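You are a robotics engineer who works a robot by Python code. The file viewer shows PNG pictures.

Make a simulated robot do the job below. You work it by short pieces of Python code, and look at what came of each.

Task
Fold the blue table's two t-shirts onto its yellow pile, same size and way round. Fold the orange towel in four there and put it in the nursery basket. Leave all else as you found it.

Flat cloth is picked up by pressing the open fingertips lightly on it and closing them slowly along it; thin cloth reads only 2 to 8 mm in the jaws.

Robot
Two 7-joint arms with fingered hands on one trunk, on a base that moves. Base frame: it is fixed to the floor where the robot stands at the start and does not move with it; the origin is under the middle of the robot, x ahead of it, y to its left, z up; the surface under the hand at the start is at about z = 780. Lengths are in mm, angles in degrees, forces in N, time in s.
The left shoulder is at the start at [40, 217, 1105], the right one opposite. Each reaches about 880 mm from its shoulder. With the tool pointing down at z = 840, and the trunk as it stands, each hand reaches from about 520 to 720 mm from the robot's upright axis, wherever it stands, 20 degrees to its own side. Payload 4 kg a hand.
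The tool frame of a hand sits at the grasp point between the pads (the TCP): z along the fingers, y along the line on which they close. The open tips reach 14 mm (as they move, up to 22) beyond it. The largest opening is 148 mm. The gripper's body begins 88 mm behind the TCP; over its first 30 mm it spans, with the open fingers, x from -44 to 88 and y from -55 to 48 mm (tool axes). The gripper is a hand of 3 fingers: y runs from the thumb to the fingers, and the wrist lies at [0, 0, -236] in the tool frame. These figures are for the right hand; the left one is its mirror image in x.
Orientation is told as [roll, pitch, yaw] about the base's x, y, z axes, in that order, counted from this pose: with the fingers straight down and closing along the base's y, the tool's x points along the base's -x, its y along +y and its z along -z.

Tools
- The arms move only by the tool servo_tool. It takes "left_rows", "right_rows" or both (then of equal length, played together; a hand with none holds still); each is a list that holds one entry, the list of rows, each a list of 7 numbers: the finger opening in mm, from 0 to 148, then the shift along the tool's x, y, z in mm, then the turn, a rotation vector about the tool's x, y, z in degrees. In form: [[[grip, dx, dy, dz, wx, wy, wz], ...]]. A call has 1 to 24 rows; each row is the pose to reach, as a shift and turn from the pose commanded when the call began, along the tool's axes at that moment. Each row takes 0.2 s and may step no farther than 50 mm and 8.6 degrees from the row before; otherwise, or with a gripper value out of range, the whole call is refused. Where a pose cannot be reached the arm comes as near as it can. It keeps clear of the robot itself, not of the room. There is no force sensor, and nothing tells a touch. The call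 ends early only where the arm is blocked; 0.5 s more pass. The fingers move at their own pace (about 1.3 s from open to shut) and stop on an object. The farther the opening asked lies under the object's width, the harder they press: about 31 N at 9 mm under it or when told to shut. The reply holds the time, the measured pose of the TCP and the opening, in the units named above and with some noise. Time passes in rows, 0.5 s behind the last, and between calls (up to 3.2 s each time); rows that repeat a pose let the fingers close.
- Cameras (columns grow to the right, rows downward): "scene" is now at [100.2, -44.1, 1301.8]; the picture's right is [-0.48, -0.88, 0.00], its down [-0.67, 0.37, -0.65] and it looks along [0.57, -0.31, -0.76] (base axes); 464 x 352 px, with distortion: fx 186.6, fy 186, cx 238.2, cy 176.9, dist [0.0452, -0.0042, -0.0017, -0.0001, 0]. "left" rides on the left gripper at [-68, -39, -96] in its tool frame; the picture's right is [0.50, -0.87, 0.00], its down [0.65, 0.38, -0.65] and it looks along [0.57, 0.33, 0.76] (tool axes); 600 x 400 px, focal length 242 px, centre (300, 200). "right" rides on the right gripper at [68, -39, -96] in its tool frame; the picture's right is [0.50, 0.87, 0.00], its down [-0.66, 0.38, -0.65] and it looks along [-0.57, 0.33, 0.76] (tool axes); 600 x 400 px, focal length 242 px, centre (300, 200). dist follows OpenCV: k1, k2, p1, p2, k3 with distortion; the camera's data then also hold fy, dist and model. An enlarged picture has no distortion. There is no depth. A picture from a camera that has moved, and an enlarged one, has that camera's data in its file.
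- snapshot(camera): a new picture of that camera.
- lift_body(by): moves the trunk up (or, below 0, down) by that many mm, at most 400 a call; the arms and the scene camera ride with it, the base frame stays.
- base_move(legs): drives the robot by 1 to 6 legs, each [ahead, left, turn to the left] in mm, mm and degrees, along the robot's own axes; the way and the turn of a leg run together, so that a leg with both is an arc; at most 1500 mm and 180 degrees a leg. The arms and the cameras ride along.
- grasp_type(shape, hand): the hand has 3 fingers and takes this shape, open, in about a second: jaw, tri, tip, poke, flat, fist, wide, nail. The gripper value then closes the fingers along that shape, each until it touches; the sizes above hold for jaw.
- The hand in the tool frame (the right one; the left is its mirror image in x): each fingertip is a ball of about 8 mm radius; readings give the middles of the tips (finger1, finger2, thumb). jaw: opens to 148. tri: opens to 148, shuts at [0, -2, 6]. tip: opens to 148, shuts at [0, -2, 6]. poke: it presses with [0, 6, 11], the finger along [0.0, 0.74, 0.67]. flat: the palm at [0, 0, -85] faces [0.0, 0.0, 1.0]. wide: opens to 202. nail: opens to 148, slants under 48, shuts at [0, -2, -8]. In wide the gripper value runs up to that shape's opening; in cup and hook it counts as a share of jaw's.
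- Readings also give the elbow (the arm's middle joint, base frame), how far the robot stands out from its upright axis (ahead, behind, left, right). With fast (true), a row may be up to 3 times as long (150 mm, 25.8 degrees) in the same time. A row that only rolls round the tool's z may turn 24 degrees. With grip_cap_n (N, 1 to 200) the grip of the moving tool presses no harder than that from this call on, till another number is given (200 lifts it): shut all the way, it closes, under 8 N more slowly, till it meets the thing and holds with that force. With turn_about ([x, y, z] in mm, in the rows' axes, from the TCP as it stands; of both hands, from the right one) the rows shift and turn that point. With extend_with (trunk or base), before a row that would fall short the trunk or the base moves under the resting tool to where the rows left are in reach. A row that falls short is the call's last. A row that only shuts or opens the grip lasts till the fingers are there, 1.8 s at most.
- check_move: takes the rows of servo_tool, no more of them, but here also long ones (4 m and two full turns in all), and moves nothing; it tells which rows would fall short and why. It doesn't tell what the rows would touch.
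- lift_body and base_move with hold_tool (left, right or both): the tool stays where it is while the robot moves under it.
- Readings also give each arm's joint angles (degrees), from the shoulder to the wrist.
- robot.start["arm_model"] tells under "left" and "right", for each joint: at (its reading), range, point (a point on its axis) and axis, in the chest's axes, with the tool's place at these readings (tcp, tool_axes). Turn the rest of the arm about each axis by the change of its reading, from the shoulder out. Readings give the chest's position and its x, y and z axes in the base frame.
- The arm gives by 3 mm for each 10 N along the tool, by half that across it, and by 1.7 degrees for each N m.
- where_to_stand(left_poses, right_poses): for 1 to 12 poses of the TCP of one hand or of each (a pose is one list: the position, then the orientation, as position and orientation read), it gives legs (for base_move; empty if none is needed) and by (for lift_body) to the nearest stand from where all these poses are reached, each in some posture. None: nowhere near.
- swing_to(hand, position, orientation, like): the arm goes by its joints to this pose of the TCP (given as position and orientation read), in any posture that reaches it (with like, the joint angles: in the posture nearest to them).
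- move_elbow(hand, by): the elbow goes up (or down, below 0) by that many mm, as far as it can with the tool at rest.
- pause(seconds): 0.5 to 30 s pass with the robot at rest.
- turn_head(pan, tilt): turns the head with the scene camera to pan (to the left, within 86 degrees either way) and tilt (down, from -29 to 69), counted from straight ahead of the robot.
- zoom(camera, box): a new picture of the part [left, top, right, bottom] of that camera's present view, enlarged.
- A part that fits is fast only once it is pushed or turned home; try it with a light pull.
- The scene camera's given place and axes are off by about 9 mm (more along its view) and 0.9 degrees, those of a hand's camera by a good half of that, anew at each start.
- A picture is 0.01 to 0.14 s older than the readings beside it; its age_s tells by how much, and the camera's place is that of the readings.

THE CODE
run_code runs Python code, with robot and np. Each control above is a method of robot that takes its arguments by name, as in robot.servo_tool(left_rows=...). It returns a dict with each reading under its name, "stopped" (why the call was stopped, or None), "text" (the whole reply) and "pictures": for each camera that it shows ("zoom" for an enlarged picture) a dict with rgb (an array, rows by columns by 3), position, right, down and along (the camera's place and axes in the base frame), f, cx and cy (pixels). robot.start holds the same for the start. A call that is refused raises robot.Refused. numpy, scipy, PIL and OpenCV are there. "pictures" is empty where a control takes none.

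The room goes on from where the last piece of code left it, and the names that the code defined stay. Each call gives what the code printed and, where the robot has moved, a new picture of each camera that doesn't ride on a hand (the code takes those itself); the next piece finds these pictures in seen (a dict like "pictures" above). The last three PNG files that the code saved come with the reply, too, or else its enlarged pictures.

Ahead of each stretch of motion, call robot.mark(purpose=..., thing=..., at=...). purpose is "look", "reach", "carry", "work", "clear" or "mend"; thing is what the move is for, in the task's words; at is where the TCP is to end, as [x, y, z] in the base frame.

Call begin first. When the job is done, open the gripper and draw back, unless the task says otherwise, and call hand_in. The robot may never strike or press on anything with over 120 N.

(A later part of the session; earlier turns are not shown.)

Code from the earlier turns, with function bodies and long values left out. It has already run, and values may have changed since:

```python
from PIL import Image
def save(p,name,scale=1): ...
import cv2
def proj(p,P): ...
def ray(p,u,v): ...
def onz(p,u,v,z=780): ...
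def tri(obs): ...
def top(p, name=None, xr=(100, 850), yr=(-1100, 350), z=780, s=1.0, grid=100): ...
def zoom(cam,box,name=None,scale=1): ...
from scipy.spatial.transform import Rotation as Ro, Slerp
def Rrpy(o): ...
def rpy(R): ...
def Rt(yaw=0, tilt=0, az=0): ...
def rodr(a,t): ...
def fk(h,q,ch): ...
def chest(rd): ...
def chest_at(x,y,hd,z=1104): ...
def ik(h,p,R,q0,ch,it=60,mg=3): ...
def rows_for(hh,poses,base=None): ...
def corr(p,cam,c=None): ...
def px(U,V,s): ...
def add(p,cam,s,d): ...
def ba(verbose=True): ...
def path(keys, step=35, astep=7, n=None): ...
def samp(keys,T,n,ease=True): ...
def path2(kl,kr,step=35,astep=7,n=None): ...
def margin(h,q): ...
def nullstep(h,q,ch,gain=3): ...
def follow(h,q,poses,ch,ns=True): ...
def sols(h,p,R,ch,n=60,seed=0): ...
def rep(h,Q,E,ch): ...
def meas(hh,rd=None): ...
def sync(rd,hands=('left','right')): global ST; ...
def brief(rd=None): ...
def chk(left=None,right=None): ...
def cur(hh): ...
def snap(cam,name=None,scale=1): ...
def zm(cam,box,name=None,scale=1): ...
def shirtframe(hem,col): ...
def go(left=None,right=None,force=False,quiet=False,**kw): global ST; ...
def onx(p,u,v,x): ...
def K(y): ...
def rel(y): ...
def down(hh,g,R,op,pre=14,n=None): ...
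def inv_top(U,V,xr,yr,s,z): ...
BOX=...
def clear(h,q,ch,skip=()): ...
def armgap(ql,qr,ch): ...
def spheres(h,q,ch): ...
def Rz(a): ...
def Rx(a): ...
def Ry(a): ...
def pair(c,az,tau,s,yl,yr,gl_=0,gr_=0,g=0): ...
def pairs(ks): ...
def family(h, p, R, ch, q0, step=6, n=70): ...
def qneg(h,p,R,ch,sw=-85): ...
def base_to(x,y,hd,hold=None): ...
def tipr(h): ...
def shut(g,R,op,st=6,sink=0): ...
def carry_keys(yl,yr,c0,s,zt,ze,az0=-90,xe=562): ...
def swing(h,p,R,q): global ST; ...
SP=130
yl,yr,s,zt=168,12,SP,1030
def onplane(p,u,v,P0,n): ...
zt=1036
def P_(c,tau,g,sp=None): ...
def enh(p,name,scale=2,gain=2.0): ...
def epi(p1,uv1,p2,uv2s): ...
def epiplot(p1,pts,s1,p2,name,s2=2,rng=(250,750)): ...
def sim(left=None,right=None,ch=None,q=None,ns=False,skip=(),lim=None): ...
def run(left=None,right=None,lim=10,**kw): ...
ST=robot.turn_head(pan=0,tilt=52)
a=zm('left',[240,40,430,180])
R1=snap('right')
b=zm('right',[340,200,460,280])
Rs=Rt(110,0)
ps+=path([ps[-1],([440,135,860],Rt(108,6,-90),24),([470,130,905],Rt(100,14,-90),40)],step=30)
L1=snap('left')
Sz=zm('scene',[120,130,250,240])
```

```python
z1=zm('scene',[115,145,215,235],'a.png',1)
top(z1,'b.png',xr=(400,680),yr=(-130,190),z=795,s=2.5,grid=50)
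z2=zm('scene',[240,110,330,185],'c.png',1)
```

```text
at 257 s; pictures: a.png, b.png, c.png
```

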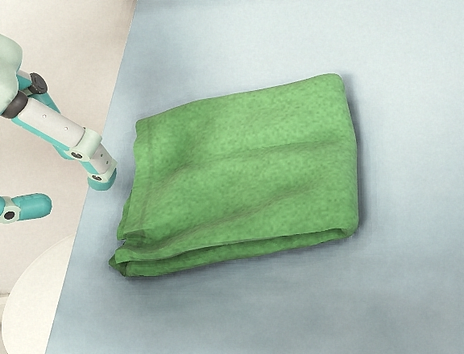

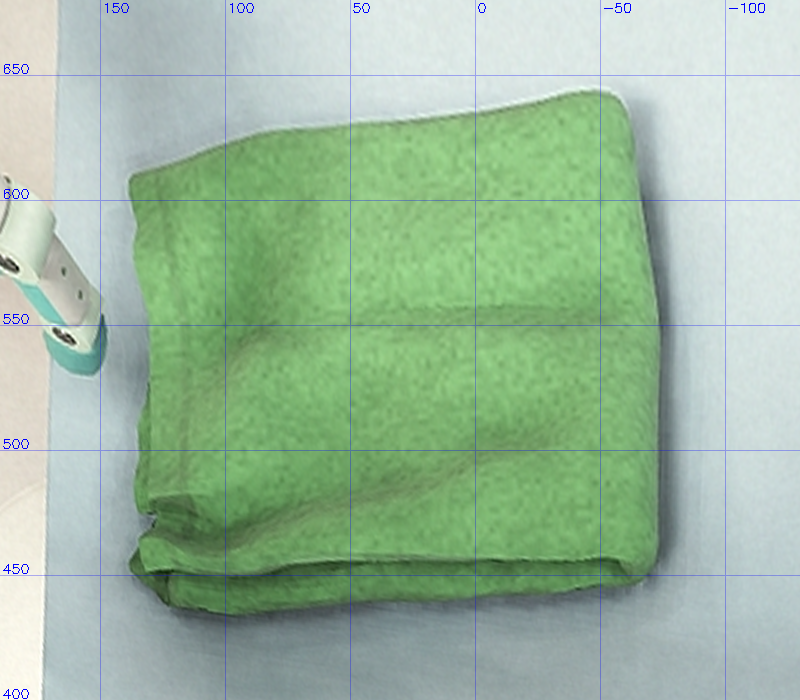

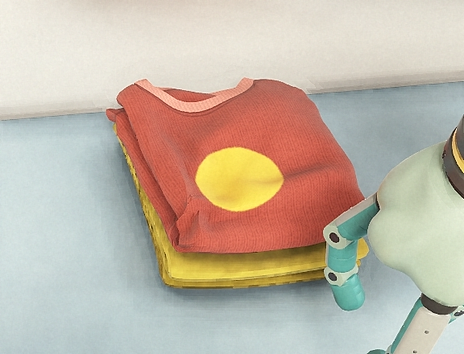

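```python
print(zt, SP, yl, yr)
C0=np.array([537,-52,800.5]); AZ=-86; SP=138; yl,yr=168,12
k0=pair(C0,AZ,0,SP,yl,yr,5,8)
print(k0[0][0],k0[1][0])
def upk(k,dz,g): return (k[0]+[0,0,dz],k[1],g)
kl=[cur('left'),(np.array([560,10,880.]),k0[0][1],52),upk(k0[0],40,52)]
Rmid=(Ro.from_matrix(cur('right')[1])*Ro.from_rotvec(0.65*(Ro.from_matrix(cur('right')[1]).inv()*Ro.from_matrix(k0[1][1])).as_rotvec())).as_matrix()
kr=[cur('right'),(np.array([440,-190,895.]),Rmid,52),upk(k0[1],40,52)]
L,R_=path2(kl,kr)
print(len(L)); qq=sim(L,R_); print(qq); print(chk(L,R_))
def carry(zt,z2,t2,x2=768,Y=-447):
    ks=[k0,
     pair(C0+[0,18,80],AZ,0,SP,yl,yr,5,9),
     pair(C0+[0,38,190],AZ+1,3,SP,yl,yr,5,10),
     pair((525,-50,zt+6),-72,20,SP,yl,yr,7,12),
     pair((570,-110,zt+6),-40,58,SP,yl,yr,10,14),
     pair((615,-215,zt),-15,t2-12,SP,yl,yr,14,10)]
    ks2=[ks[-1],pair((670,-330,z2),-7,t2,SP,yl,yr,17,7),
     pair((730,-425,z2),0,t2+2,SP,yl,yr,20,4),
     pair((x2,Y,z2),1,t2+2,SP,yl,yr,20,4)]
    return ks,ks2
for t2 in (108,116):
    print('tau',t2)
    ks,ks2=carry(1058,1062,t2)
    L1,R1=path2(*pairs(ks)); q1=sim(L1,R1,q=qq); print(q1)
    L2,R2=path2(*pairs(ks2)); q2=sim(L2,R2,q=q1); print(q2)
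```

```text
1036 130 168 12
[605.83191947 -47.18680331 800.5       ] [468.16808053 -56.81319669 800.5       ]
13
  left err 0 minmargin [96. 46. 72. 32. 41. 44. 72.] elbow z 1076..1115 y 144..376 maxdq 5 clear (110, 'wall', 7) row 12 / 13
  right err 0 minmargin [95. 16. 63. 24. 45. 34. 73.] elbow z 1059..1091 y -631..-324 maxdq 11 clear (120, 'shelf', 0) row 7 / 13
  gap (40, 9, 0) row 12
{'left': array([  72.,   23.,  -72.,   65.,  113., -117., -100.]), 'right': array([  70.,   -7.,  -84.,   82.,   99., -114.,   99.])}
every row is in reach
tau 108
  left err 0 minmargin [80. 43. 73. 23. 24. 35. 69.] elbow z 888..1187 y 144..308 maxdq 13 clear (38, 'table', 8) row 24 / 25
  right err 0 minmargin [65.  7. 23. 25. 29.  5. 65.] elbow z 1042..1266 y -495..-275 maxdq 18 clear (4, 'shelf', 5) row 24 / 25
  gap (38, 9, 0) row 0
{'left': array([ 30.,  20., -33., 116.,   4., -47., -54.]), 'right': array([  94.,   19., -124.,  116.,   26., -121.,   59.])}
  left err 1 minmargin [ 96.   3.  61.  16.  62. 114. 117.] elbow z 878..1065 y -119..137 maxdq 54 clear (0, 'shelf', 5) row 3 / 10
  right err 0 minmargin [ 72.  43.   3.  29. 131.  47.  73.] elbow z 1142..1201 y -555..-505 maxdq 12 clear (-3, 'shelf', 5) row 1 / 10
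  gap (57, 5, 5) row 0
{'left': array([ 70., -20., -86.,  18., -52., -50.,  42.]), 'right': array([  88.,   23., -144.,   49.,  -33.,  -70.,   99.])}
tau 116
  left err 0 minmargin [80. 38. 73. 23. 24. 35. 69.] elbow z 864..1187 y 133..308 maxdq 12 clear (14, 'table', 8) row 25 / 26
  right err 0 minmargin [65.  7. 14. 26. 29.  5. 65.] elbow z 1042..1266 y -471..-275 maxdq 15 clear (10, 'shelf', 5) row 24 / 26
  gap (38, 9, 0) row 0
{'left': array([ 25.,  15., -27., 112.,  -5., -31., -63.]), 'right': array([  95.,   14., -133.,  112.,   27., -130.,   71.])}
  left err 14 minmargin [ 91.   3.  65.  14.  81. 107.  12.] elbow z 860..1054 y -118..111 maxdq 59 clear (3, 'shelf', 5) row 9 / 10
  right err 0 minmargin [ 73.  38.   3.  32. 133.  36.  65.] elbow z 1097..1198 y -539..-478 maxdq 15 clear (4, 'shelf', 5) row 1 / 10
  gap (57, 5, 5) row 0
{'left': array([  67.,  -20.,  -74.,   16.,   79.,   52., -160.]), 'right': array([  81.,   18., -144.,   34.,  -31.,  -76.,  107.])}
at 257 s; pictures: scene
```

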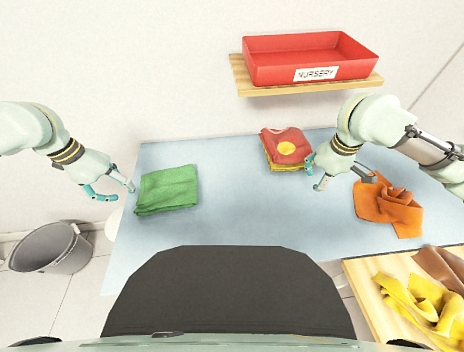

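```python
import re
def handtop(h,p,R):
    pts=[]
    for a in (30,150,270):
        u=np.array([np.cos(np.radians(a)),np.sin(np.radians(a)),0])
        for r,z in ((36,-85),(40,-50),(25,-18),(10,6)): pts.append((p+R@(u*r+[0,0,z]))[2]+10)
    for a in range(0,360,15):
        u=np.array([np.cos(np.radians(a))*46,np.sin(np.radians(a))*49,-85]); pts.append((p+R@u)[2])
    return round(max(pts))
def carry(z2,t2,gl2,gr2,x2=758,Y=-447,az2=1):
    ks=[k0,
     pair(C0+[0,18,80],AZ,0,SP,yl,yr,5,9),
     pair(C0+[0,38,190],AZ+1,3,SP,yl,yr,5,10),
     pair((525,-50,1048),-72,20,SP,yl,yr,7,12),
     pair((570,-105,1052),-40,55,SP,yl,yr,10,14),
     pair((615,-150,1052),-15,90,SP,yl,yr,14,10)]
    ks2=[ks[-1],pair((680,-215,z2-4),-7,t2,SP,yl,yr,17,7),
     pair((725,-330,z2),-2,t2,SP,yl,yr,(17+gl2)/2,(7+gr2)/2),
     pair((x2,Y,z2),az2,t2,SP,yl,yr,gl2,gr2)]
    return ks,ks2
ch=chest(ST)
for t2,gl2,gr2 in ((104,20,4),(108,20,4),(106,27,0),(106,14,8)):
    print('tau',t2,gl2,gr2)
    ks,ks2=carry(1062,t2,gl2,gr2)
    L1,R1=path2(*pairs(ks)); L2,R2=path2(*pairs(ks2))
    for ns in (False,True):
        out=[]
        for h,A,B in (('left',L1,L2),('right',R1,R2)):
            Q,E=follow(h,qq[h],A+B,ch,ns); print('   ',ns,h,Q[len(A)-1].round(),Q[-1].round(),'j6 nearest0',abs(Q[:,5]).min().round(),'err',E.max().round(),'maxdq',abs(np.diff(Q,axis=0)).max().round())
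    print('   top',[handtop(h,*k[:2]) for h,k in zip(('left','right'),ks2[-1])])
    allk=[(upk(k0[0],40,52),upk(k0[1],40,52))]+ks+ks2[1:]
    print('   ',chk(*pairs(allk)))
```

```text
tau 104 20 4
    False left [ 30.  32. -31. 121.  17. -52. -50.] [ 57. -20. -35.  39. -81. -33.   5.] j6 nearest0 17.0 err 0.0 maxdq 25.0
    False right [  89.   12. -114.  114.   35. -122.   52.] [  93.   27. -144.   60.  -33.  -64.   92.] j6 nearest0 64.0 err 0.0 maxdq 16.0
    True left [ 41.  42. -48. 121.   6. -53. -27.] [ 65. -13. -68.  39. -48. -48.  16.] j6 nearest0 44.0 err 0.0 maxdq 14.0
    True right [  96.    9. -122.  114.   40. -123.   62.] [  91.   29. -135.   60.  -39.  -60.   87.] j6 nearest0 60.0 err 0.0 maxdq 12.0
   top [1088, 1088]
    every row is in reach
tau 108 20 4
    False left [ 30.  32. -31. 121.  17. -52. -50.] [ 59. -20. -39.  32. -91. -36.  21.] j6 nearest0 7.0 err 0.0 maxdq 33.0
    False right [  89.   12. -114.  114.   35. -122.   52.] [  91.   25. -143.   56.  -32.  -69.   95.] j6 nearest0 69.0 err 0.0 maxdq 16.0
    True left [ 41.  42. -48. 121.   6. -53. -27.] [ 64. -15. -66.  33. -60. -47.  24.] j6 nearest0 39.0 err 0.0 maxdq 17.0
    True right [  96.    9. -122.  114.   40. -123.   62.] [  89.   27. -137.   56.  -38.  -66.   91.] j6 nearest0 66.0 err 0.0 maxdq 12.0
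   top [1083, 1084]
    every row is in reach
tau 106 27 0
    False left [ 30.  32. -31. 121.  17. -52. -50.] [ 54. -18. -28.  42. -99. -19.   8.] j6 nearest0 6.0 err 0.0 maxdq 54.0
    False right [  89.   12. -114.  114.   35. -122.   52.] [  93.   25. -144.   60.  -25.  -69.   89.] j6 nearest0 69.0 err 0.0 maxdq 16.0
    True left [ 41.  42. -48. 121.   6. -53. -27.] [ 65.  -9. -68.  42. -56. -40.  18.] j6 nearest0 40.0 err 0.0 maxdq 14.0
    True right [  96.    9. -122.  114.   40. -123.   62.] [  90.   28. -134.   60.  -31.  -64.   83.] j6 nearest0 64.0 err 0.0 maxdq 12.0
   top [1086, 1087]
    every row is in reach
tau 106 14 8
    False left [ 30.  32. -31. 121.  17. -52. -50.] [ 69. -20. -81.  25. -40. -57.  29.] j6 nearest0 16.0 err 0.0 maxdq 45.0
    False right [  89.   12. -114.  114.   35. -122.   52.] [  91.   26. -144.   55.  -40.  -66.   99.] j6 nearest0 66.0 err 0.0 maxdq 16.0
    True left [ 41.  42. -48. 121.   6. -53. -27.] [ 69. -20. -80.  25. -41. -57.  29.] j6 nearest0 42.0 err 0.0 maxdq 17.0
    True right [  96.    9. -122.  114.   40. -123.   62.] [  90.   28. -138.   55.  -45.  -63.   96.] j6 nearest0 63.0 err 0.0 maxdq 12.0
   top [1085, 1086]
    every row is in reach
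at 257 s; pictures: scene
```

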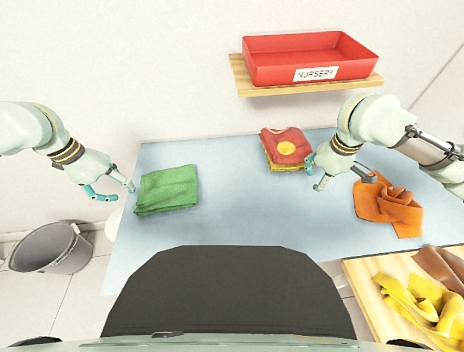

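```python
robot.mark(purpose='reach',thing='green t-shirt',at=[537,-52,800])
kl=[cur('left'),(np.array([565,0,875.]),k0[0][1],52),upk(k0[0],16,52)]
kr=[cur('right'),(np.array([442,-185,890.]),Rmid,52),upk(k0[1],45,52)]
kl=[cur('left'),(np.array([555,20,895.]),k0[0][1],52),upk(k0[0],42,52),upk(k0[0],14,52)]
kr=[cur('right'),(np.array([442,-185,900.]),Rmid,52),upk(k0[1],42,52),upk(k0[1],14,52)]
L,R_=path2(kl,kr)
L+=[upk(k0[0],dz,52) for dz in (6,1.5,0)]; R_+=[upk(k0[1],dz,52) for dz in (6,1.5,0)]
run(L,R_)
pl=snap('left','l.png'); pr=snap('right','r.png'); z1=zm('scene',[135,125,255,235],'a.png',1.5)
```

```text
left err 0 minmargin [94. 45. 72. 32. 39. 43. 67.] elbow z 1052..1115 y 137..378 maxdq 7 clear (82, 'table', 4) row 16 / 17
  right err 0 minmargin [94. 15. 62. 24. 44. 34. 74.] elbow z 1033..1096 y -631..-321 maxdq 11 clear (81, 'table', 4) row 16 / 17
  gap (36, 9, 0) row 14
left [606.6 -48.3 801.9] d [ 0.8 -1.1  1.4] ang 0.3 grip 50.2 q [68, 22, -72, 64, 108, -112, -104] elb [415.0, 138.0, 1056.0] tips [[-28.6, 16.6, 5.1], [29.6, 17.0, 6.1], [0.2, -33.4, 6.2]]
right [468.9 -55.6 800.7] d [0.7 1.2 0.2] ang 0.2 grip 51.4 q [66, -8, -85, 79, 93, -110, 95] elb [338.0, -321.0, 1035.0] tips [[27.7, 16.6, 6.5], [-28.9, 17.1, 6.2], [0.4, -32.6, 6.3]]
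t 260.6 base [-2.3, -128.4, -9.6] chest z 1177.6 stopped None
tips 58.1 56.9
at 261 s; pictures: scene, l.png, r.png, a.png
```

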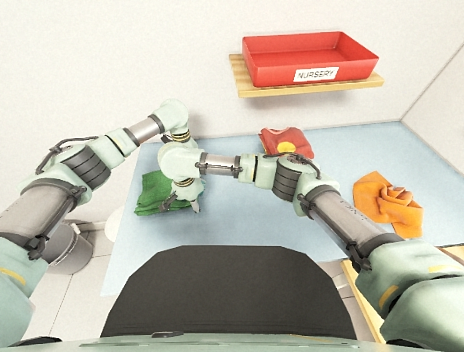

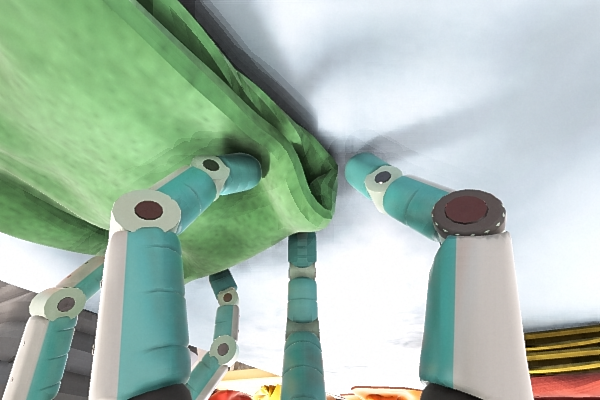

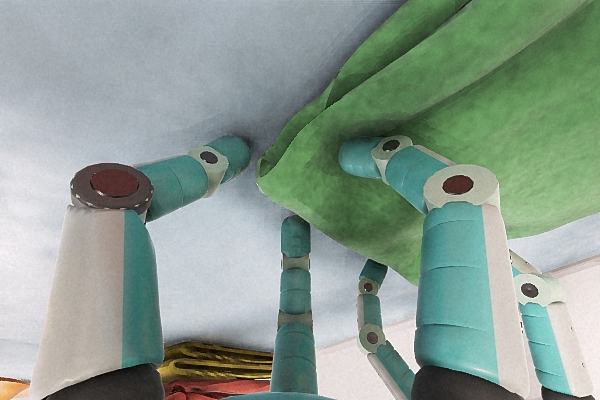

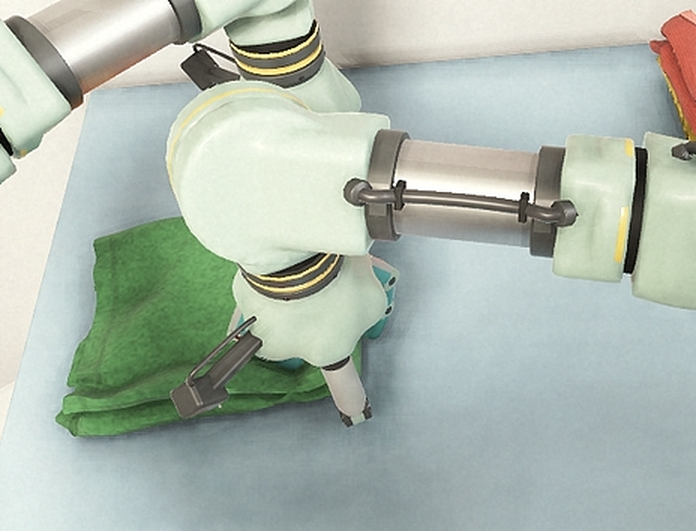

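```python
L=shut(k0[0][0],k0[0][1],52,sink=4); R_=shut(k0[1][0],k0[1][1],52,sink=4)
run(L,R_)
pl=snap('left','l.png'); pr=snap('right','r.png')
```

```text
left err 0 minmargin [102.  45.  75.  60.  56.  52.  67.] elbow z 1051..1053 y 136..137 maxdq 0 clear (78, 'table', 4) row 7 / 10
  right err 0 minmargin [104.  15.  62.  65.  71.  54.  78.] elbow z 1031..1034 y -321..-321 maxdq 0 clear (77, 'table', 4) row 7 / 10
  gap (36, 9, 0) row 0
left [606.  -48.2 798.5] d [ 0.2 -1.   2. ] ang 0.1 grip 22.3 q [68, 22, -72, 63, 108, -112, -104] elb [414.0, 138.0, 1054.0] tips [[-10.9, 5.2, 1.9], [8.3, 4.3, 1.9], [0.3, -10.1, 2.2]]
right [469.4 -55.1 798.4] d [1.2 1.7 1.9] ang 0.1 grip 22.5 q [66, -8, -85, 79, 92, -110, 95] elb [337.0, -321.0, 1034.0] tips [[10.2, 5.1, 2.4], [-10.2, 4.8, 1.9], [0.3, -10.2, 1.5]]
t 263.5 base [-2.3, -128.4, -9.6] chest z 1177.6 stopped None
tips 18.2 19.0
at 264 s; pictures: scene, l.png, r.png
```

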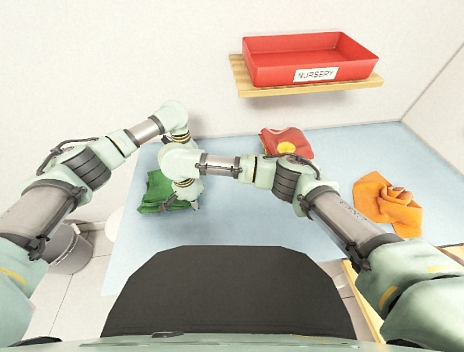

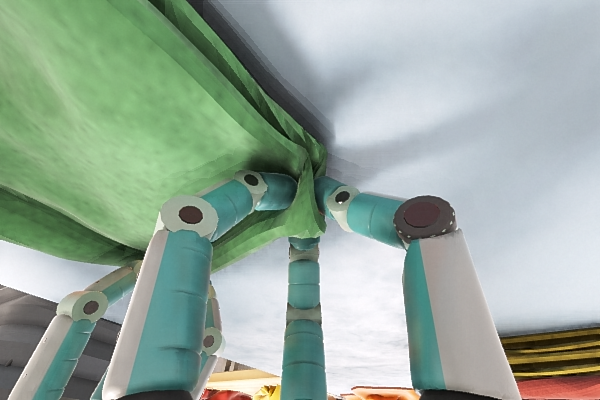

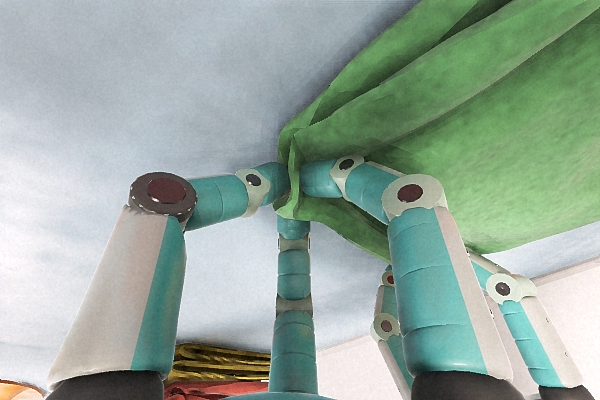

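```python
robot.mark(purpose='carry',thing='green t-shirt',at=[575,-447,890])
ks=[(cur('left'),cur('right')),
     pair(C0+[0,18,80],AZ,0,SP,yl,yr,5,9),
     pair(C0+[0,38,190],AZ+1,3,SP,yl,yr,5,10),
     pair((525,-45,1046),-72,20,SP,yl,yr,7,12),
     pair((570,-95,1052),-40,57,SP,yl,yr,10,14),
     pair((635,-150,1054),-13,100,SP,yl,yr,15,9)]
L1,R1=path2(*pairs(ks)); print(len(L1))
print([handtop(h,*k[:2]) for h,k in zip(('left','right'),ks[-1])])
run(L1,R1,lim=-5)
pl=snap('left','l.png'); pr=snap('right','r.png'); p=snap('scene','s.png',2)
```

```text
25
[1085, 1085]
  left err 0 minmargin [82. 46. 73. 25. 26. 36. 69.] elbow z 881..1177 y 143..319 maxdq 12 clear (32, 'table', 8) row 24 / 25
  right err 0 minmargin [67.  7. 20. 31. 32.  7. 65.] elbow z 1043..1256 y -425..-275 maxdq 15 clear (6, 'shelf', 5) row 24 / 25
  gap (37, 9, 0) row 0
left [ 651.2  -83.7 1053. ] d [ 0.7 -0.9 -1. ] ang 0.3 grip 19.1 q [24, 24, -23, 114, 8, -34, -65] elb [259.0, 187.0, 880.0] tips [[-11.6, 3.1, 0.6], [8.2, 4.1, 2.4], [-0.1, -10.3, 3.3]]
right [ 620.  -215.9 1053. ] d [ 0.5  1.3 -1. ] ang 0.1 grip 19.7 q [96, 5, -130, 106, 34, -126, 70] elb [361.0, -413.0, 1195.0] tips [[7.5, 6.5, 1.1], [-11.5, 2.0, 2.9], [0.3, -10.2, 1.5]]
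t 270.0 base [-2.3, -128.4, -9.6] chest z 1177.4 stopped None
tips 18.1 18.3
at 271 s; pictures: scene, l.png, r.png, s.png
```

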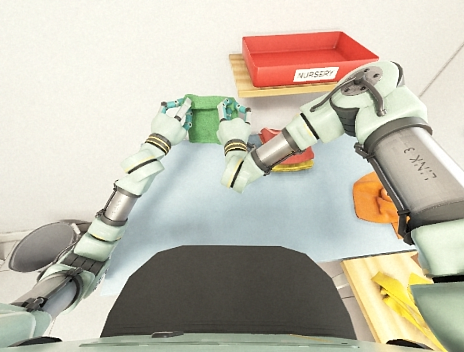

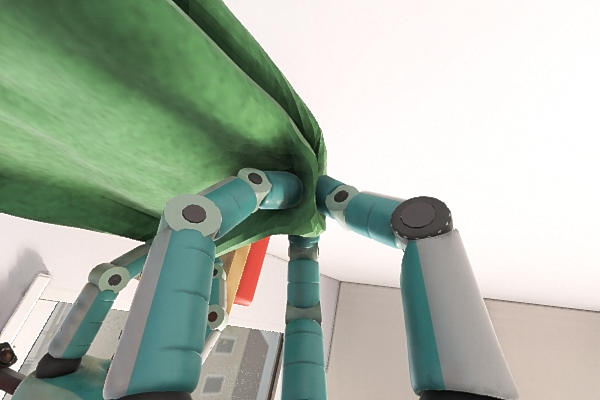

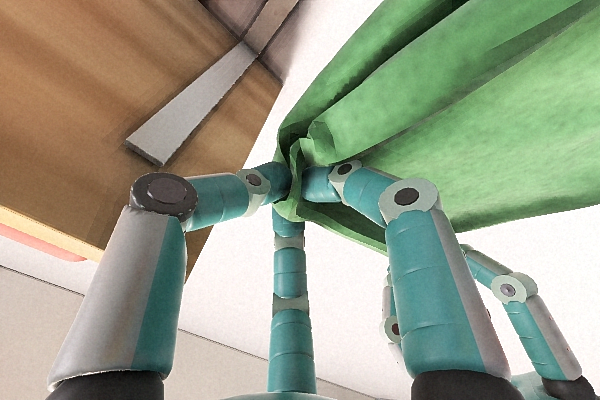

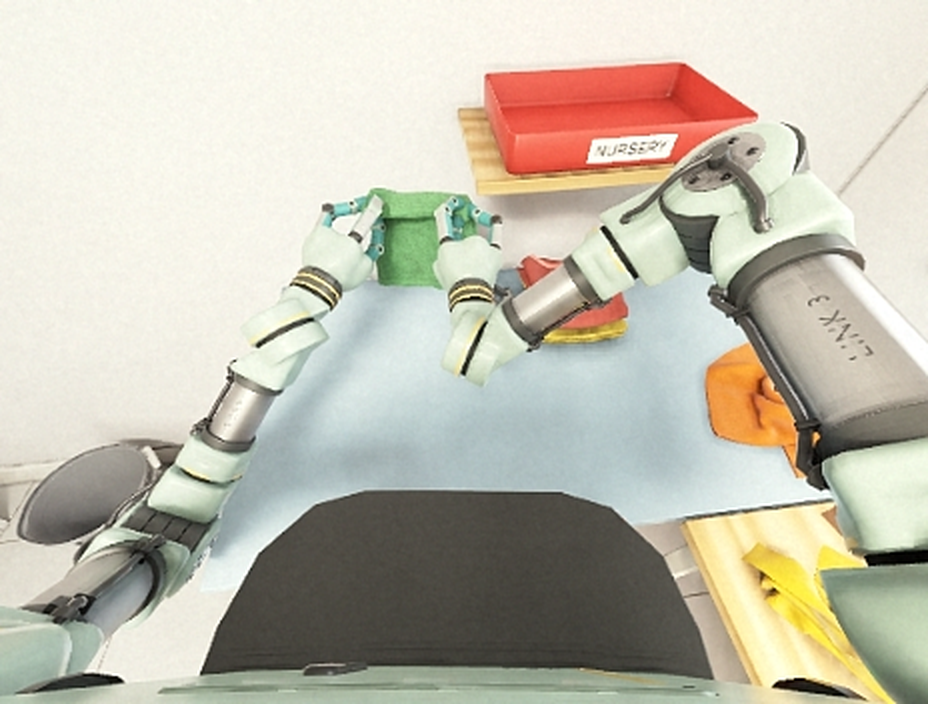

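```python
z1=zm('scene',[150,80,270,170],'a.png',2)
z2=zm('right',[60,0,330,300],'b.png',1.5)
print(z2['rgb'].shape)
for x in (640,660,680,700):
    print(x,onx(p,205,143.5,x).round())
print('shelf corner', tri([(pr,185,286),(p,238,96.5)]))
for z in (1092,1096,1100):
    print(z,[onz(pr,u,v,z).round() for u,v in ((185,286),(125,143),(163,166),(243,42),(262,52),(280,78),(0,222))])
```

```text
(400, 600, 3)
640 [ 640. -120.  898.]
660 [ 660. -119.  881.]
680 [ 680. -117.  863.]
700 [ 700. -116.  846.]
shelf corner (array([ 575.4, -231. , 1104. ]), array([0.4, 0.4]))
1092 [array([ 571., -234., 1092.]), array([ 617., -290., 1092.]), array([ 618., -272., 1092.]), array([ 795., -294., 1092.]), array([ 811., -276., 1092.]), array([ 798., -247., 1092.]), array([ 565., -295., 1092.])]
1096 [array([ 573., -233., 1096.]), array([ 620., -291., 1096.]), array([ 621., -272., 1096.]), array([ 804., -295., 1096.]), array([ 821., -276., 1096.]), array([ 807., -246., 1096.]), array([ 566., -296., 1096.])]
1100 [array([ 574., -232., 1100.]), array([ 623., -292., 1100.]), array([ 624., -272., 1100.]), array([ 813., -296., 1100.]), array([ 831., -277., 1100.]), array([ 817., -246., 1100.]), array([ 568., -297., 1100.])]
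at 271 s; pictures: a.png, b.png
```

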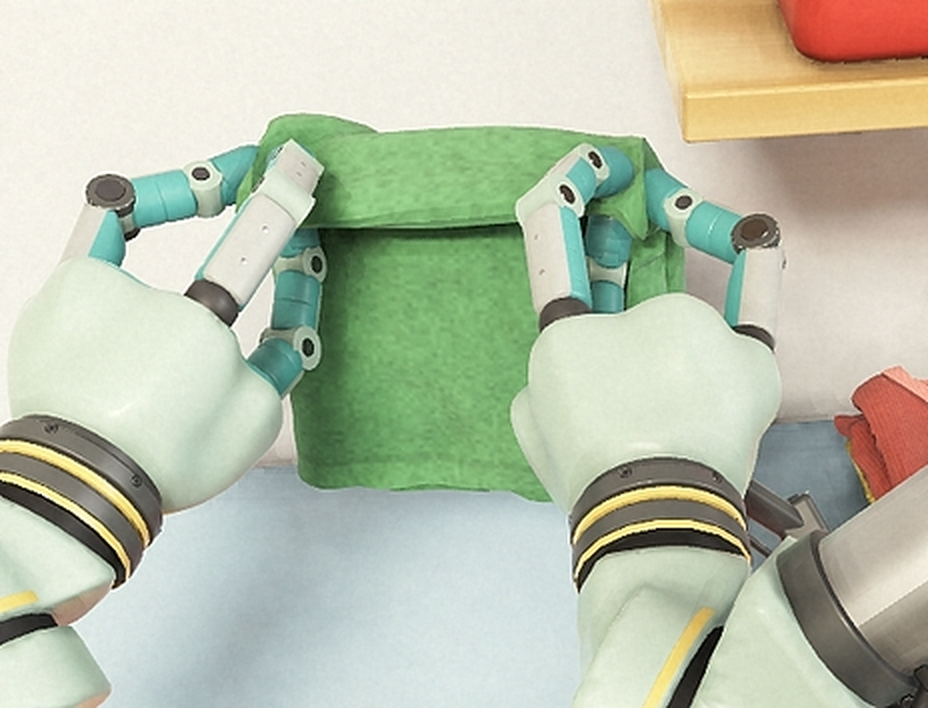

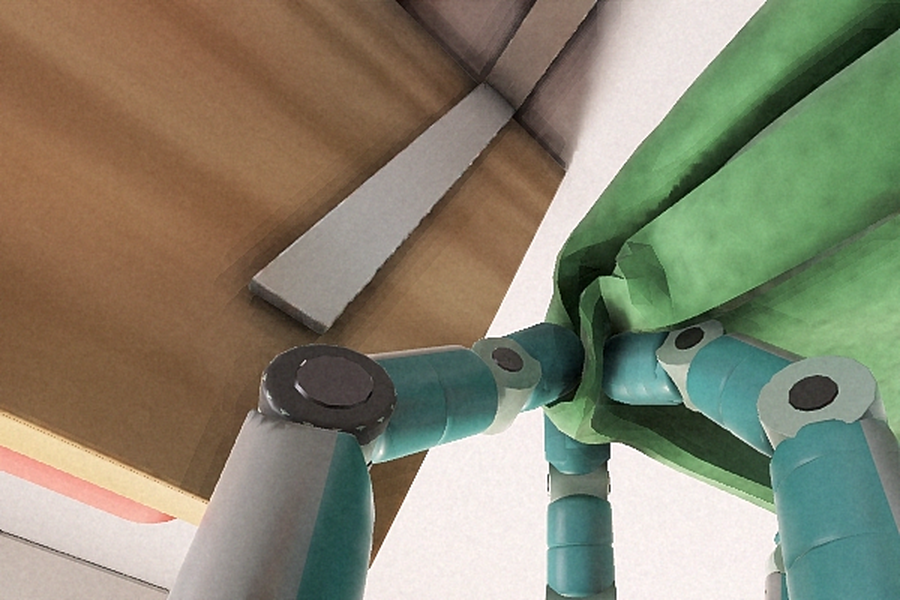

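```python
P,Rm=meas('right',ST)
k=tri([(z1,757/2,232/2),(pr,162,192)]); print(k, Rm.T@(k[0]-P))
k=tri([(z1,683/2,203/2),(pr,253,180)]); print(k, Rm.T@(k[0]-P))
Pl,Rl=meas('left',ST)
k=tri([(z1,109/2,190/2),(pl,420,216)]); print(k, Rl.T@(k[0]-Pl))
# overlay the model on the picture
im=cv2.resize(np.asarray(z1['rgb']).astype(np.uint8),None,fx=2,fy=2,interpolation=cv2.INTER_CUBIC)
for p_,R in ((P,Rm),(Pl,Rl)):
    for a in range(0,360,15):
        u=np.array([np.cos(np.radians(a))*46,np.sin(np.radians(a))*49,-85]); uv=proj(z1,p_+R@u)*2; cv2.circle(im,tuple(uv.astype(int).tolist()),2,(255,0,0),-1)
    for a in (30,150,270):
        u=np.array([np.cos(np.radians(a)),np.sin(np.radians(a)),0])
        for r,z in ((36,-85),(40,-50),(25,-18),(10,6)):
            uv=proj(z1,p_+R@(u*r+[0,0,z]))*2; cv2.circle(im,tuple(uv.astype(int).tolist()),3,(0,0,255),-1)
Image.fromarray(im).save('a.png')
for x in (660,680): print([onx(z1,u/2,v/2,x).round() for u,v in ((300,478),(420,490),(530,498))])
```

```text
(array([ 583.1, -262.7, 1058. ]), array([1., 1.])) [  1.10917501 -50.29643023 -32.34020465]
(array([ 610.7, -238.3, 1055.4]), array([0., 0.])) [  1.78335875 -23.19797095  -7.25835901]
(array([ 642.7,  -25.3, 1060.3]), array([1.8, 1.8])) [  0.56090351 -49.29176978 -33.25818425]
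[array([660., -63., 898.]), array([ 660., -118.,  883.]), array([ 660., -171.,  871.])]
[array([680., -60., 881.]), array([ 680., -117.,  866.]), array([ 680., -171.,  853.])]
at 271 s; pictures: a.png
```

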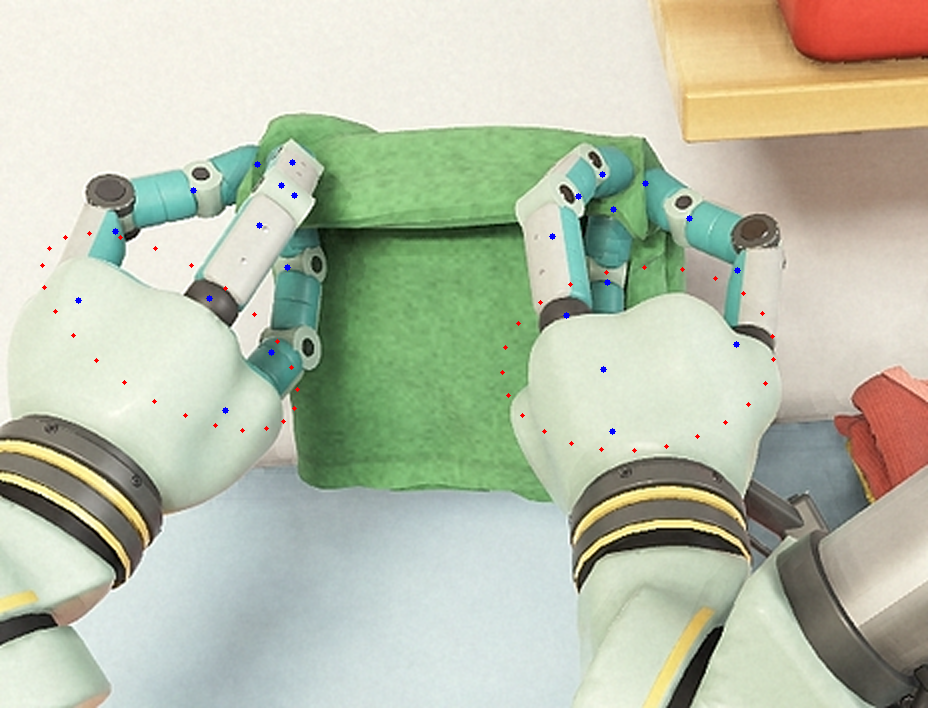

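```python
def handpts(h,p,R):
    S=[]
    for a in (30,150,270):
        u=np.array([np.cos(np.radians(a)),np.sin(np.radians(a)),0])
        for r,z,rr in ((36,-85,12),(43,-58,12),(50,-32,12),(23,-7,10),(10,3,9)): S.append((p+R@(u*r+[0,0,z]),rr))
        S.append((p+R@(u*32+[0,0,-100]),18))
    S.append((p+R@np.array([0,0,-112.]),42)); S.append((p+R@np.array([0,0,-170.]),38))
    sx=-1 if h=='left' else 1
    S.append((p+R@np.array([sx*78,-45,-106.]),28))
    return S
BX2={'shelf':([575,-635,1100],[830,-231,1120]),'brk1':([618,-294,1094],[830,-270,1100]),'brk2':([618,-602,1094],[830,-573,1100]),'v1':BOX['br1'],'v2':BOX['br2'],'wall':BOX['wall'],'red':([550,-540,780],[770,-358,860]),'table':BOX['table']}
def hclear(h,ps,bx=None):
    bx=bx or BX2; out={}
    for i,(p_,R,g) in enumerate(ps):
        for j,(cc,rr) in enumerate(handpts(h,np.asarray(p_,float),R)):
            for k,(lo,hi) in bx.items():
                d=np.linalg.norm(np.maximum(0,np.maximum(np.array(lo)-cc,cc-np.array(hi))))-rr
                if k not in out or d<out[k][0]: out[k]=(round(d),i,j)
    return {k:v for k,v in out.items() if v[0]<45}
def dzl(k,a,b=0): return (upk(k[0],a,0),upk(k[1],b,0))
ks2=[(cur('left'),cur('right')),
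     pair((672,-172,1049),-9,105,SP,160,20,17,7),
     pair((712,-240,1051),-4,108,SP,156,24,19,5),
     dzl(pair((736,-335,1058),-1,108,SP,156,24,20,4),-5),
     dzl(pair((745,-400,1060),0,107,SP,156,24,20,4),-4),
     pair((748,-449,1059),1,106,SP,156,24,20,4)]
L2,R2=path2(*pairs(ks2),step=30); print(len(L2))
print(hclear('left',L2)); print(hclear('right',R2))
sim(L2,R2); sim(L2,R2,ns=True); print(chk(L2,R2))
```

```text
13
{'shelf': (13, 12, 2), 'brk1': (10, 10, 14), 'v1': (34, 9, 16)}
{'shelf': (10, 10, 8), 'brk1': (12, 5, 8), 'brk2': (12, 12, 14), 'wall': (44, 12, 4)}
  left err 0 minmargin [ 91.   3. 111.  34.  69. 130.  86.] elbow z 876..1003 y -104..177 maxdq 50 clear (1, 'shelf', 5) row 12 / 13
  right err 0 minmargin [ 73.  25.   3.  42. 132.  42.  92.] elbow z 1170..1202 y -549..-400 maxdq 8 clear (2, 'shelf', 5) row 10 / 13
  gap (57, 5, 5) row 0
  left err 0 minmargin [ 92.   4. 108.  34.  70. 128. 104.] elbow z 880..1005 y -100..181 maxdq 28 clear (1, 'shelf', 5) row 12 / 13
  right err 0 minmargin [ 74.  27.   3.  42. 131.  43.  93.] elbow z 1168..1194 y -551..-410 maxdq 7 clear (2, 'shelf', 5) row 10 / 13
  gap (57, 5, 5) row 0
every row is in reach
at 271 s; pictures: scene
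```

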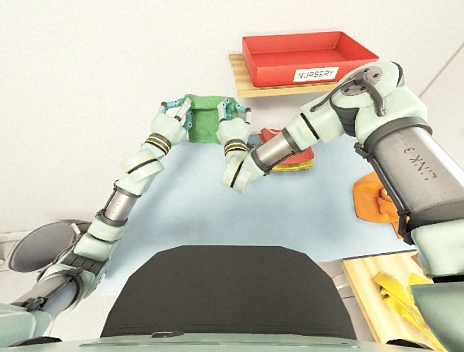

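```python
ch=chest(ST); ql=np.array(ST['left_joint angles'])
def mk(gs,t=108):
    return [(cur('left'),cur('right')),
     pair((672,-172,1049),-9,t-3,SP,160,20,gs[0],7),
     pair((712,-240,1051),-4,t,SP,156,24,gs[1],5),
     dzl(pair((736,-335,1058),-1,t,SP,156,24,gs[2],4),-5),
     dzl(pair((745,-400,1060),0,t-1,SP,156,24,gs[3],4),-4),
     pair((748,-449,1059),1,t-2,SP,156,24,gs[4],4)]
for gs in ((17,19,20,20,20),(11,10,11,13,15),(8,5,6,9,13)):
    L2,R2=path2(*pairs(mk(gs)),step=30)
    for ns in (False,True):
        Q,E=follow('left',ql,L2,ch,ns); print(gs,ns,'j5',Q[:,4].round(),'j6',Q[:,5].round(),'j4',Q[-1,3].round(),'j2',Q[-1,1].round(),E.max().round())
    print(chk(L2,R2),hclear('left',L2))
```

```text
(17, 19, 20, 20, 20) False j5 [  4.  -5. -10. -15. -21. -25. -30. -36. -50. -92. -95. -92. -86.] j6 [-30. -23. -21. -18. -15. -13. -11.  -7.  -3. -11. -19. -27. -34.] j4 40.0 j2 -20.0 0.0
(17, 19, 20, 20, 20) True j5 [  2.  -8. -15. -22. -30. -36. -43. -53. -67. -89. -94. -88. -81.] j6 [-30. -24. -22. -20. -17. -16. -14. -11.  -6. -13. -19. -29. -36.] j4 40.0 j2 -19.0 0.0
every row is in reach {'shelf': (13, 12, 2), 'brk1': (10, 10, 14), 'v1': (34, 9, 16)}
(11, 10, 11, 13, 15) False j5 [  3.  -6. -15. -22. -31. -40. -47. -76. -90. -95. -94. -89. -80. -67.] j6 [-32. -29. -25. -22. -18. -13.  -9. -11. -17. -22. -27. -34. -42. -49.] j4 33.0 j2 -20.0 0.0
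(11, 10, 11, 13, 15) True j5 [  2.  -9. -20. -28. -39. -50. -60. -75. -90. -93. -94. -88. -79. -65.] j6 [-32. -29. -27. -25. -22. -19. -17. -14. -17. -23. -28. -35. -42. -50.] j4 33.0 j2 -20.0 0.0
every row is in reach {'shelf': (12, 13, 2), 'brk1': (12, 11, 14), 'v1': (35, 9, 10)}
(8, 5, 6, 9, 13) False j5 [  3.  -7. -17. -26. -37. -52. -77. -89. -94. -94. -90. -84. -71. -49.] j6 [-33. -31. -27. -24. -18. -10. -13. -19. -26. -31. -37. -43. -50. -57.] j4 29.0 j2 -20.0 0.0
(8, 5, 6, 9, 13) True j5 [  2. -10. -22. -32. -45. -62. -74. -85. -91. -92. -87. -79. -69. -48.] j6 [-33. -31. -29. -27. -23. -19. -18. -22. -28. -32. -39. -45. -51. -57.] j4 29.0 j2 -20.0 0.0
every row is in reach {'shelf': (12, 13, 2), 'brk1': (12, 8, 2), 'v1': (36, 10, 16)}
at 271 s; pictures: scene
```

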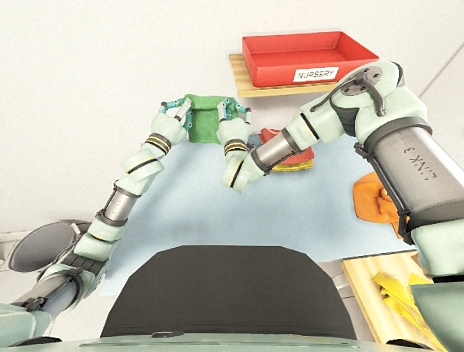

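```python
ks2=mk((9,6,7,11,16))
L2,R2=path2(*pairs(ks2),step=26); print(len(L2),hclear('left',L2),hclear('right',R2))
run(L2,R2,lim=-5)
pl=snap('left','l.png'); pr=snap('right','r.png'); z1=zm('scene',[230,80,350,190],'a.png',2)
```

```text
15 {'shelf': (12, 14, 2), 'brk1': (12, 12, 14), 'v1': (34, 10, 10)} {'shelf': (10, 12, 8), 'brk1': (12, 6, 8), 'brk2': (12, 14, 14), 'wall': (44, 14, 4)}
  left err 0 minmargin [ 90.   3. 100.  32.  68. 119.  94.] elbow z 859..1022 y -110..168 maxdq 20 clear (2, 'shelf', 5) row 14 / 15
  right err 0 minmargin [ 73.  25.   3.  41. 132.  42.  92.] elbow z 1169..1203 y -549..-400 maxdq 7 clear (2, 'shelf', 5) row 11 / 15
  gap (45, 5, 5) row 5
left [ 748.8 -383.7 1058.4] d [ 2.  -3.7 -0.6] ang 0.4 grip 18.9 q [64, -16, -67, 37, -50, -55, 7] elb [361.0, -98.0, 1036.0] tips [[-10.4, 3.2, 1.2], [8.2, 3.3, 1.8], [0.2, -11.0, 2.7]]
right [ 750.2 -519.4 1057.9] d [ 1.  -1.4 -1.1] ang 0.3 grip 19.7 q [87, 34, -124, 64, -44, -59, 68] elb [284.0, -577.0, 1143.0] tips [[5.9, 6.9, 1.6], [-11.5, 2.0, 2.9], [0.3, -10.2, 1.5]]
t 275.5 base [-2.3, -128.4, -9.6] chest z 1176.3 stopped None
tips 17.6 17.7
at 276 s; pictures: scene, l.png, r.png, a.png
```

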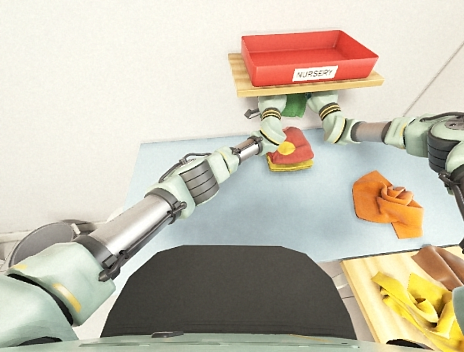

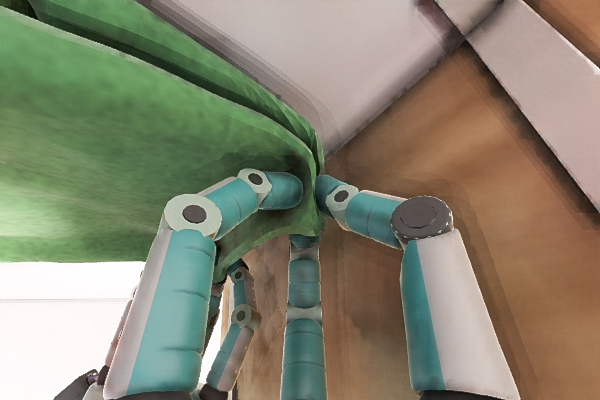

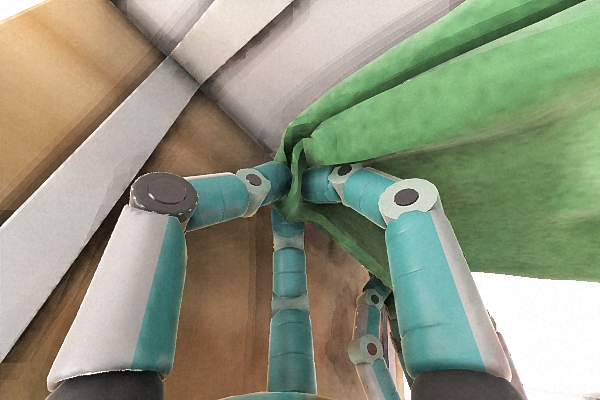

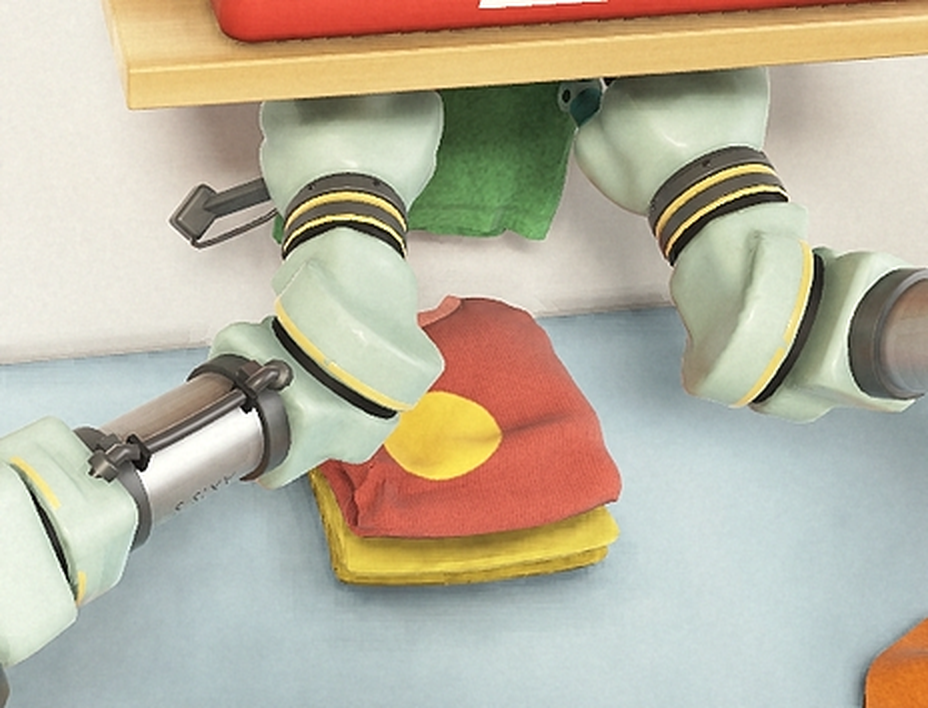

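```python
for x in (760,775,790,805): print([onx(z1,u/2,v/2,x).round() for u,v in ((275,240),(420,232),(545,240))])
print([onz(z1,u/2,v/2,852).round() for u,v in ((460,297),(525,310),(560,350),(620,490),(355,520))])
```

```text
[array([ 760., -358.,  899.]), array([ 760., -456.,  895.]), array([ 760., -546.,  879.])]
[array([ 775., -363.,  889.]), array([ 775., -463.,  884.]), array([ 775., -555.,  868.])]
[array([ 790., -368.,  878.]), array([ 790., -470.,  873.]), array([ 790., -564.,  857.])]
[array([ 805., -372.,  867.]), array([ 805., -477.,  862.]), array([ 805., -573.,  846.])]
[array([ 744., -488.,  852.]), array([ 723., -526.,  852.]), array([ 680., -534.,  852.]), array([ 555., -521.,  852.]), array([ 556., -362.,  852.])]
at 276 s; pictures: none, as the robot has not moved
```

```python
Y=-444
ks3=[(cur('left'),cur('right')),
     pair((740,-445,1046),0.5,101,SP,159,21,17,4),
     pair((714,Y,1020),0,91,SP,164,16,18,5),
     pair((652,Y,958),0,72,SP,168,12,17,6),
     pair((577,Y,892),0,52,SP,168,12,16,8)]
L3,R3=path2(*pairs(ks3),step=20); print(len(L3),hclear('left',L3),hclear('right',R3))
run(L3,R3,lim=-5)
pl=snap('left','l.png'); pr=snap('right','r.png'); z1=zm('scene',[235,95,345,195],'a.png',2)
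```

```text
14 {'shelf': (16, 0, 2), 'brk1': (29, 0, 14), 'red': (10, 13, 9)} {'shelf': (14, 0, 8), 'brk2': (19, 0, 14), 'red': (10, 13, 3)}
  left err 0 minmargin [102.   4.  82.  41. 118.  72. 145.] elbow z 917..1024 y -91..-58 maxdq 8 clear (6, 'shelf', 5) row 0 / 14
  right err 0 minmargin [ 64.  57.   3.  43. 121. 107. 105.] elbow z 1145..1224 y -645..-581 maxdq 7 clear (7, 'shelf', 5) row 0 / 14
  gap (53, 5, 5) row 0
left [ 577.7 -378.6  891. ] d [ 0.7 -3.6 -1. ] ang 0.1 grip 18.5 q [41, -15, -50, 82, 15, -95, -18] elb [294.0, -72.0, 928.0] tips [[-12.2, 3.1, 2.9], [7.3, 4.2, 2.2], [-0.1, -9.9, 2.4]]
right [ 577.1 -514.5  891. ] d [ 0.1 -1.5 -1. ] ang 0.1 grip 18.9 q [101, 52, -135, 102, 16, -25, 7] elb [194.0, -657.0, 1204.0] tips [[6.9, 6.6, 1.9], [-11.5, 2.0, 2.9], [0.7, -9.2, 1.1]]
t 279.4 base [-2.3, -128.4, -9.6] chest z 1176.5 stopped None
tips 17.7 17.5
at 280 s; pictures: scene, l.png, r.png, a.png
```

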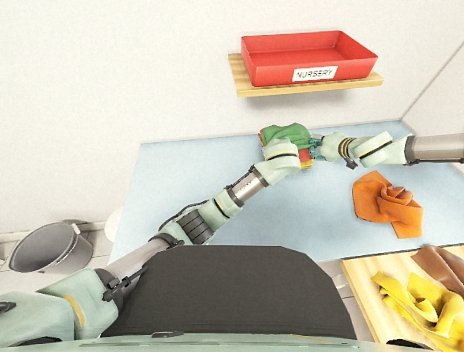

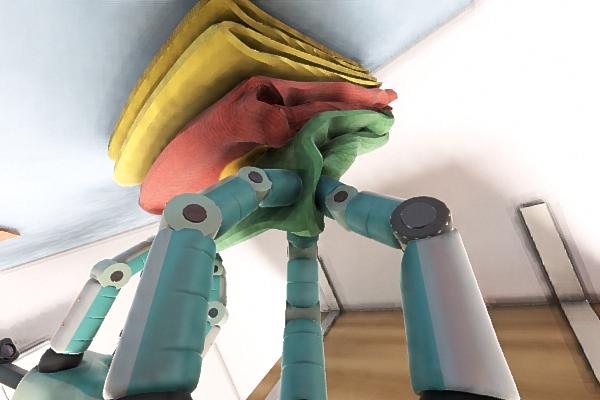

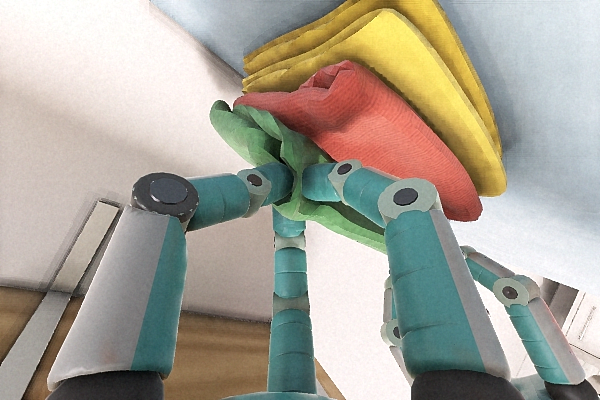

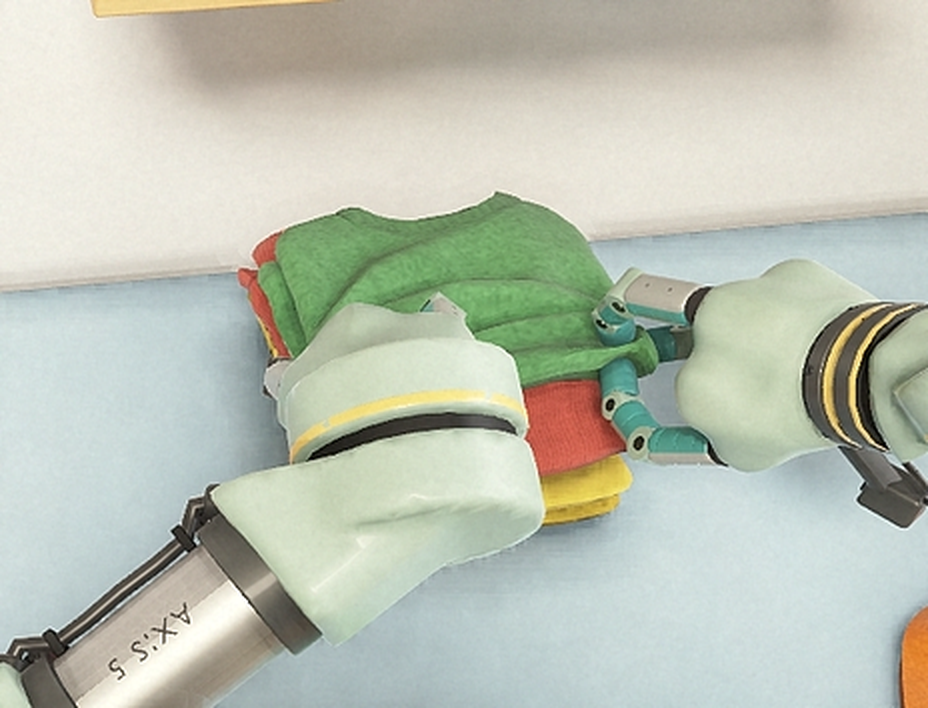

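```python
a=zm('left',[230,40,430,240],'l.png',1.6); b=zm('right',[180,40,380,240],'r.png',1.6)
print('green far-left',tri([(z1,285/2,232/2),(pl,393,122)]))
print('red far-left',tri([(z1,240/2,270/2),(pl,392,92)]))
for nm,(u,v) in dict(colL=(352,208),colR=(498,192),rsh=(560,212),rside=(600,262)).items():
    print(nm,[onz(z1,u/2,v/2,z).round() for z in (865,880,895)])
for nm,(u,v) in dict(gr=(211,112),gr2=(218,100),rr=(236,100),yr=(245,62)).items():
    print(nm,[onx(pr,u,v,x).round() for x in (720,745,770)])
```

```text
green far-left (array([ 744.7, -369.5,  856.8]), array([7.4, 7.4]))
red far-left (array([ 747.6, -352.5,  828.7]), array([0.2, 0.2]))
colL [array([ 751., -420.,  865.]), array([ 731., -412.,  880.]), array([ 712., -404.,  895.])]
colR [array([ 752., -513.,  865.]), array([ 733., -502.,  880.]), array([ 714., -492.,  895.])]
rsh [array([ 727., -544.,  865.]), array([ 709., -532.,  880.]), array([ 690., -520.,  895.])]
rside [array([ 678., -549.,  865.]), array([ 661., -537.,  880.]), array([ 644., -526.,  895.])]
gr [array([ 720., -550.,  855.]), array([ 745., -548.,  851.]), array([ 770., -545.,  846.])]
gr2 [array([ 720., -550.,  842.]), array([ 745., -547.,  836.]), array([ 770., -544.,  831.])]
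rr [array([ 720., -536.,  832.]), array([ 745., -532.,  825.]), array([ 770., -528.,  819.])]
yr [array([ 720., -545.,  797.]), array([ 745., -542.,  787.]), array([ 770., -538.,  777.])]
at 280 s; pictures: l.png, r.png
```

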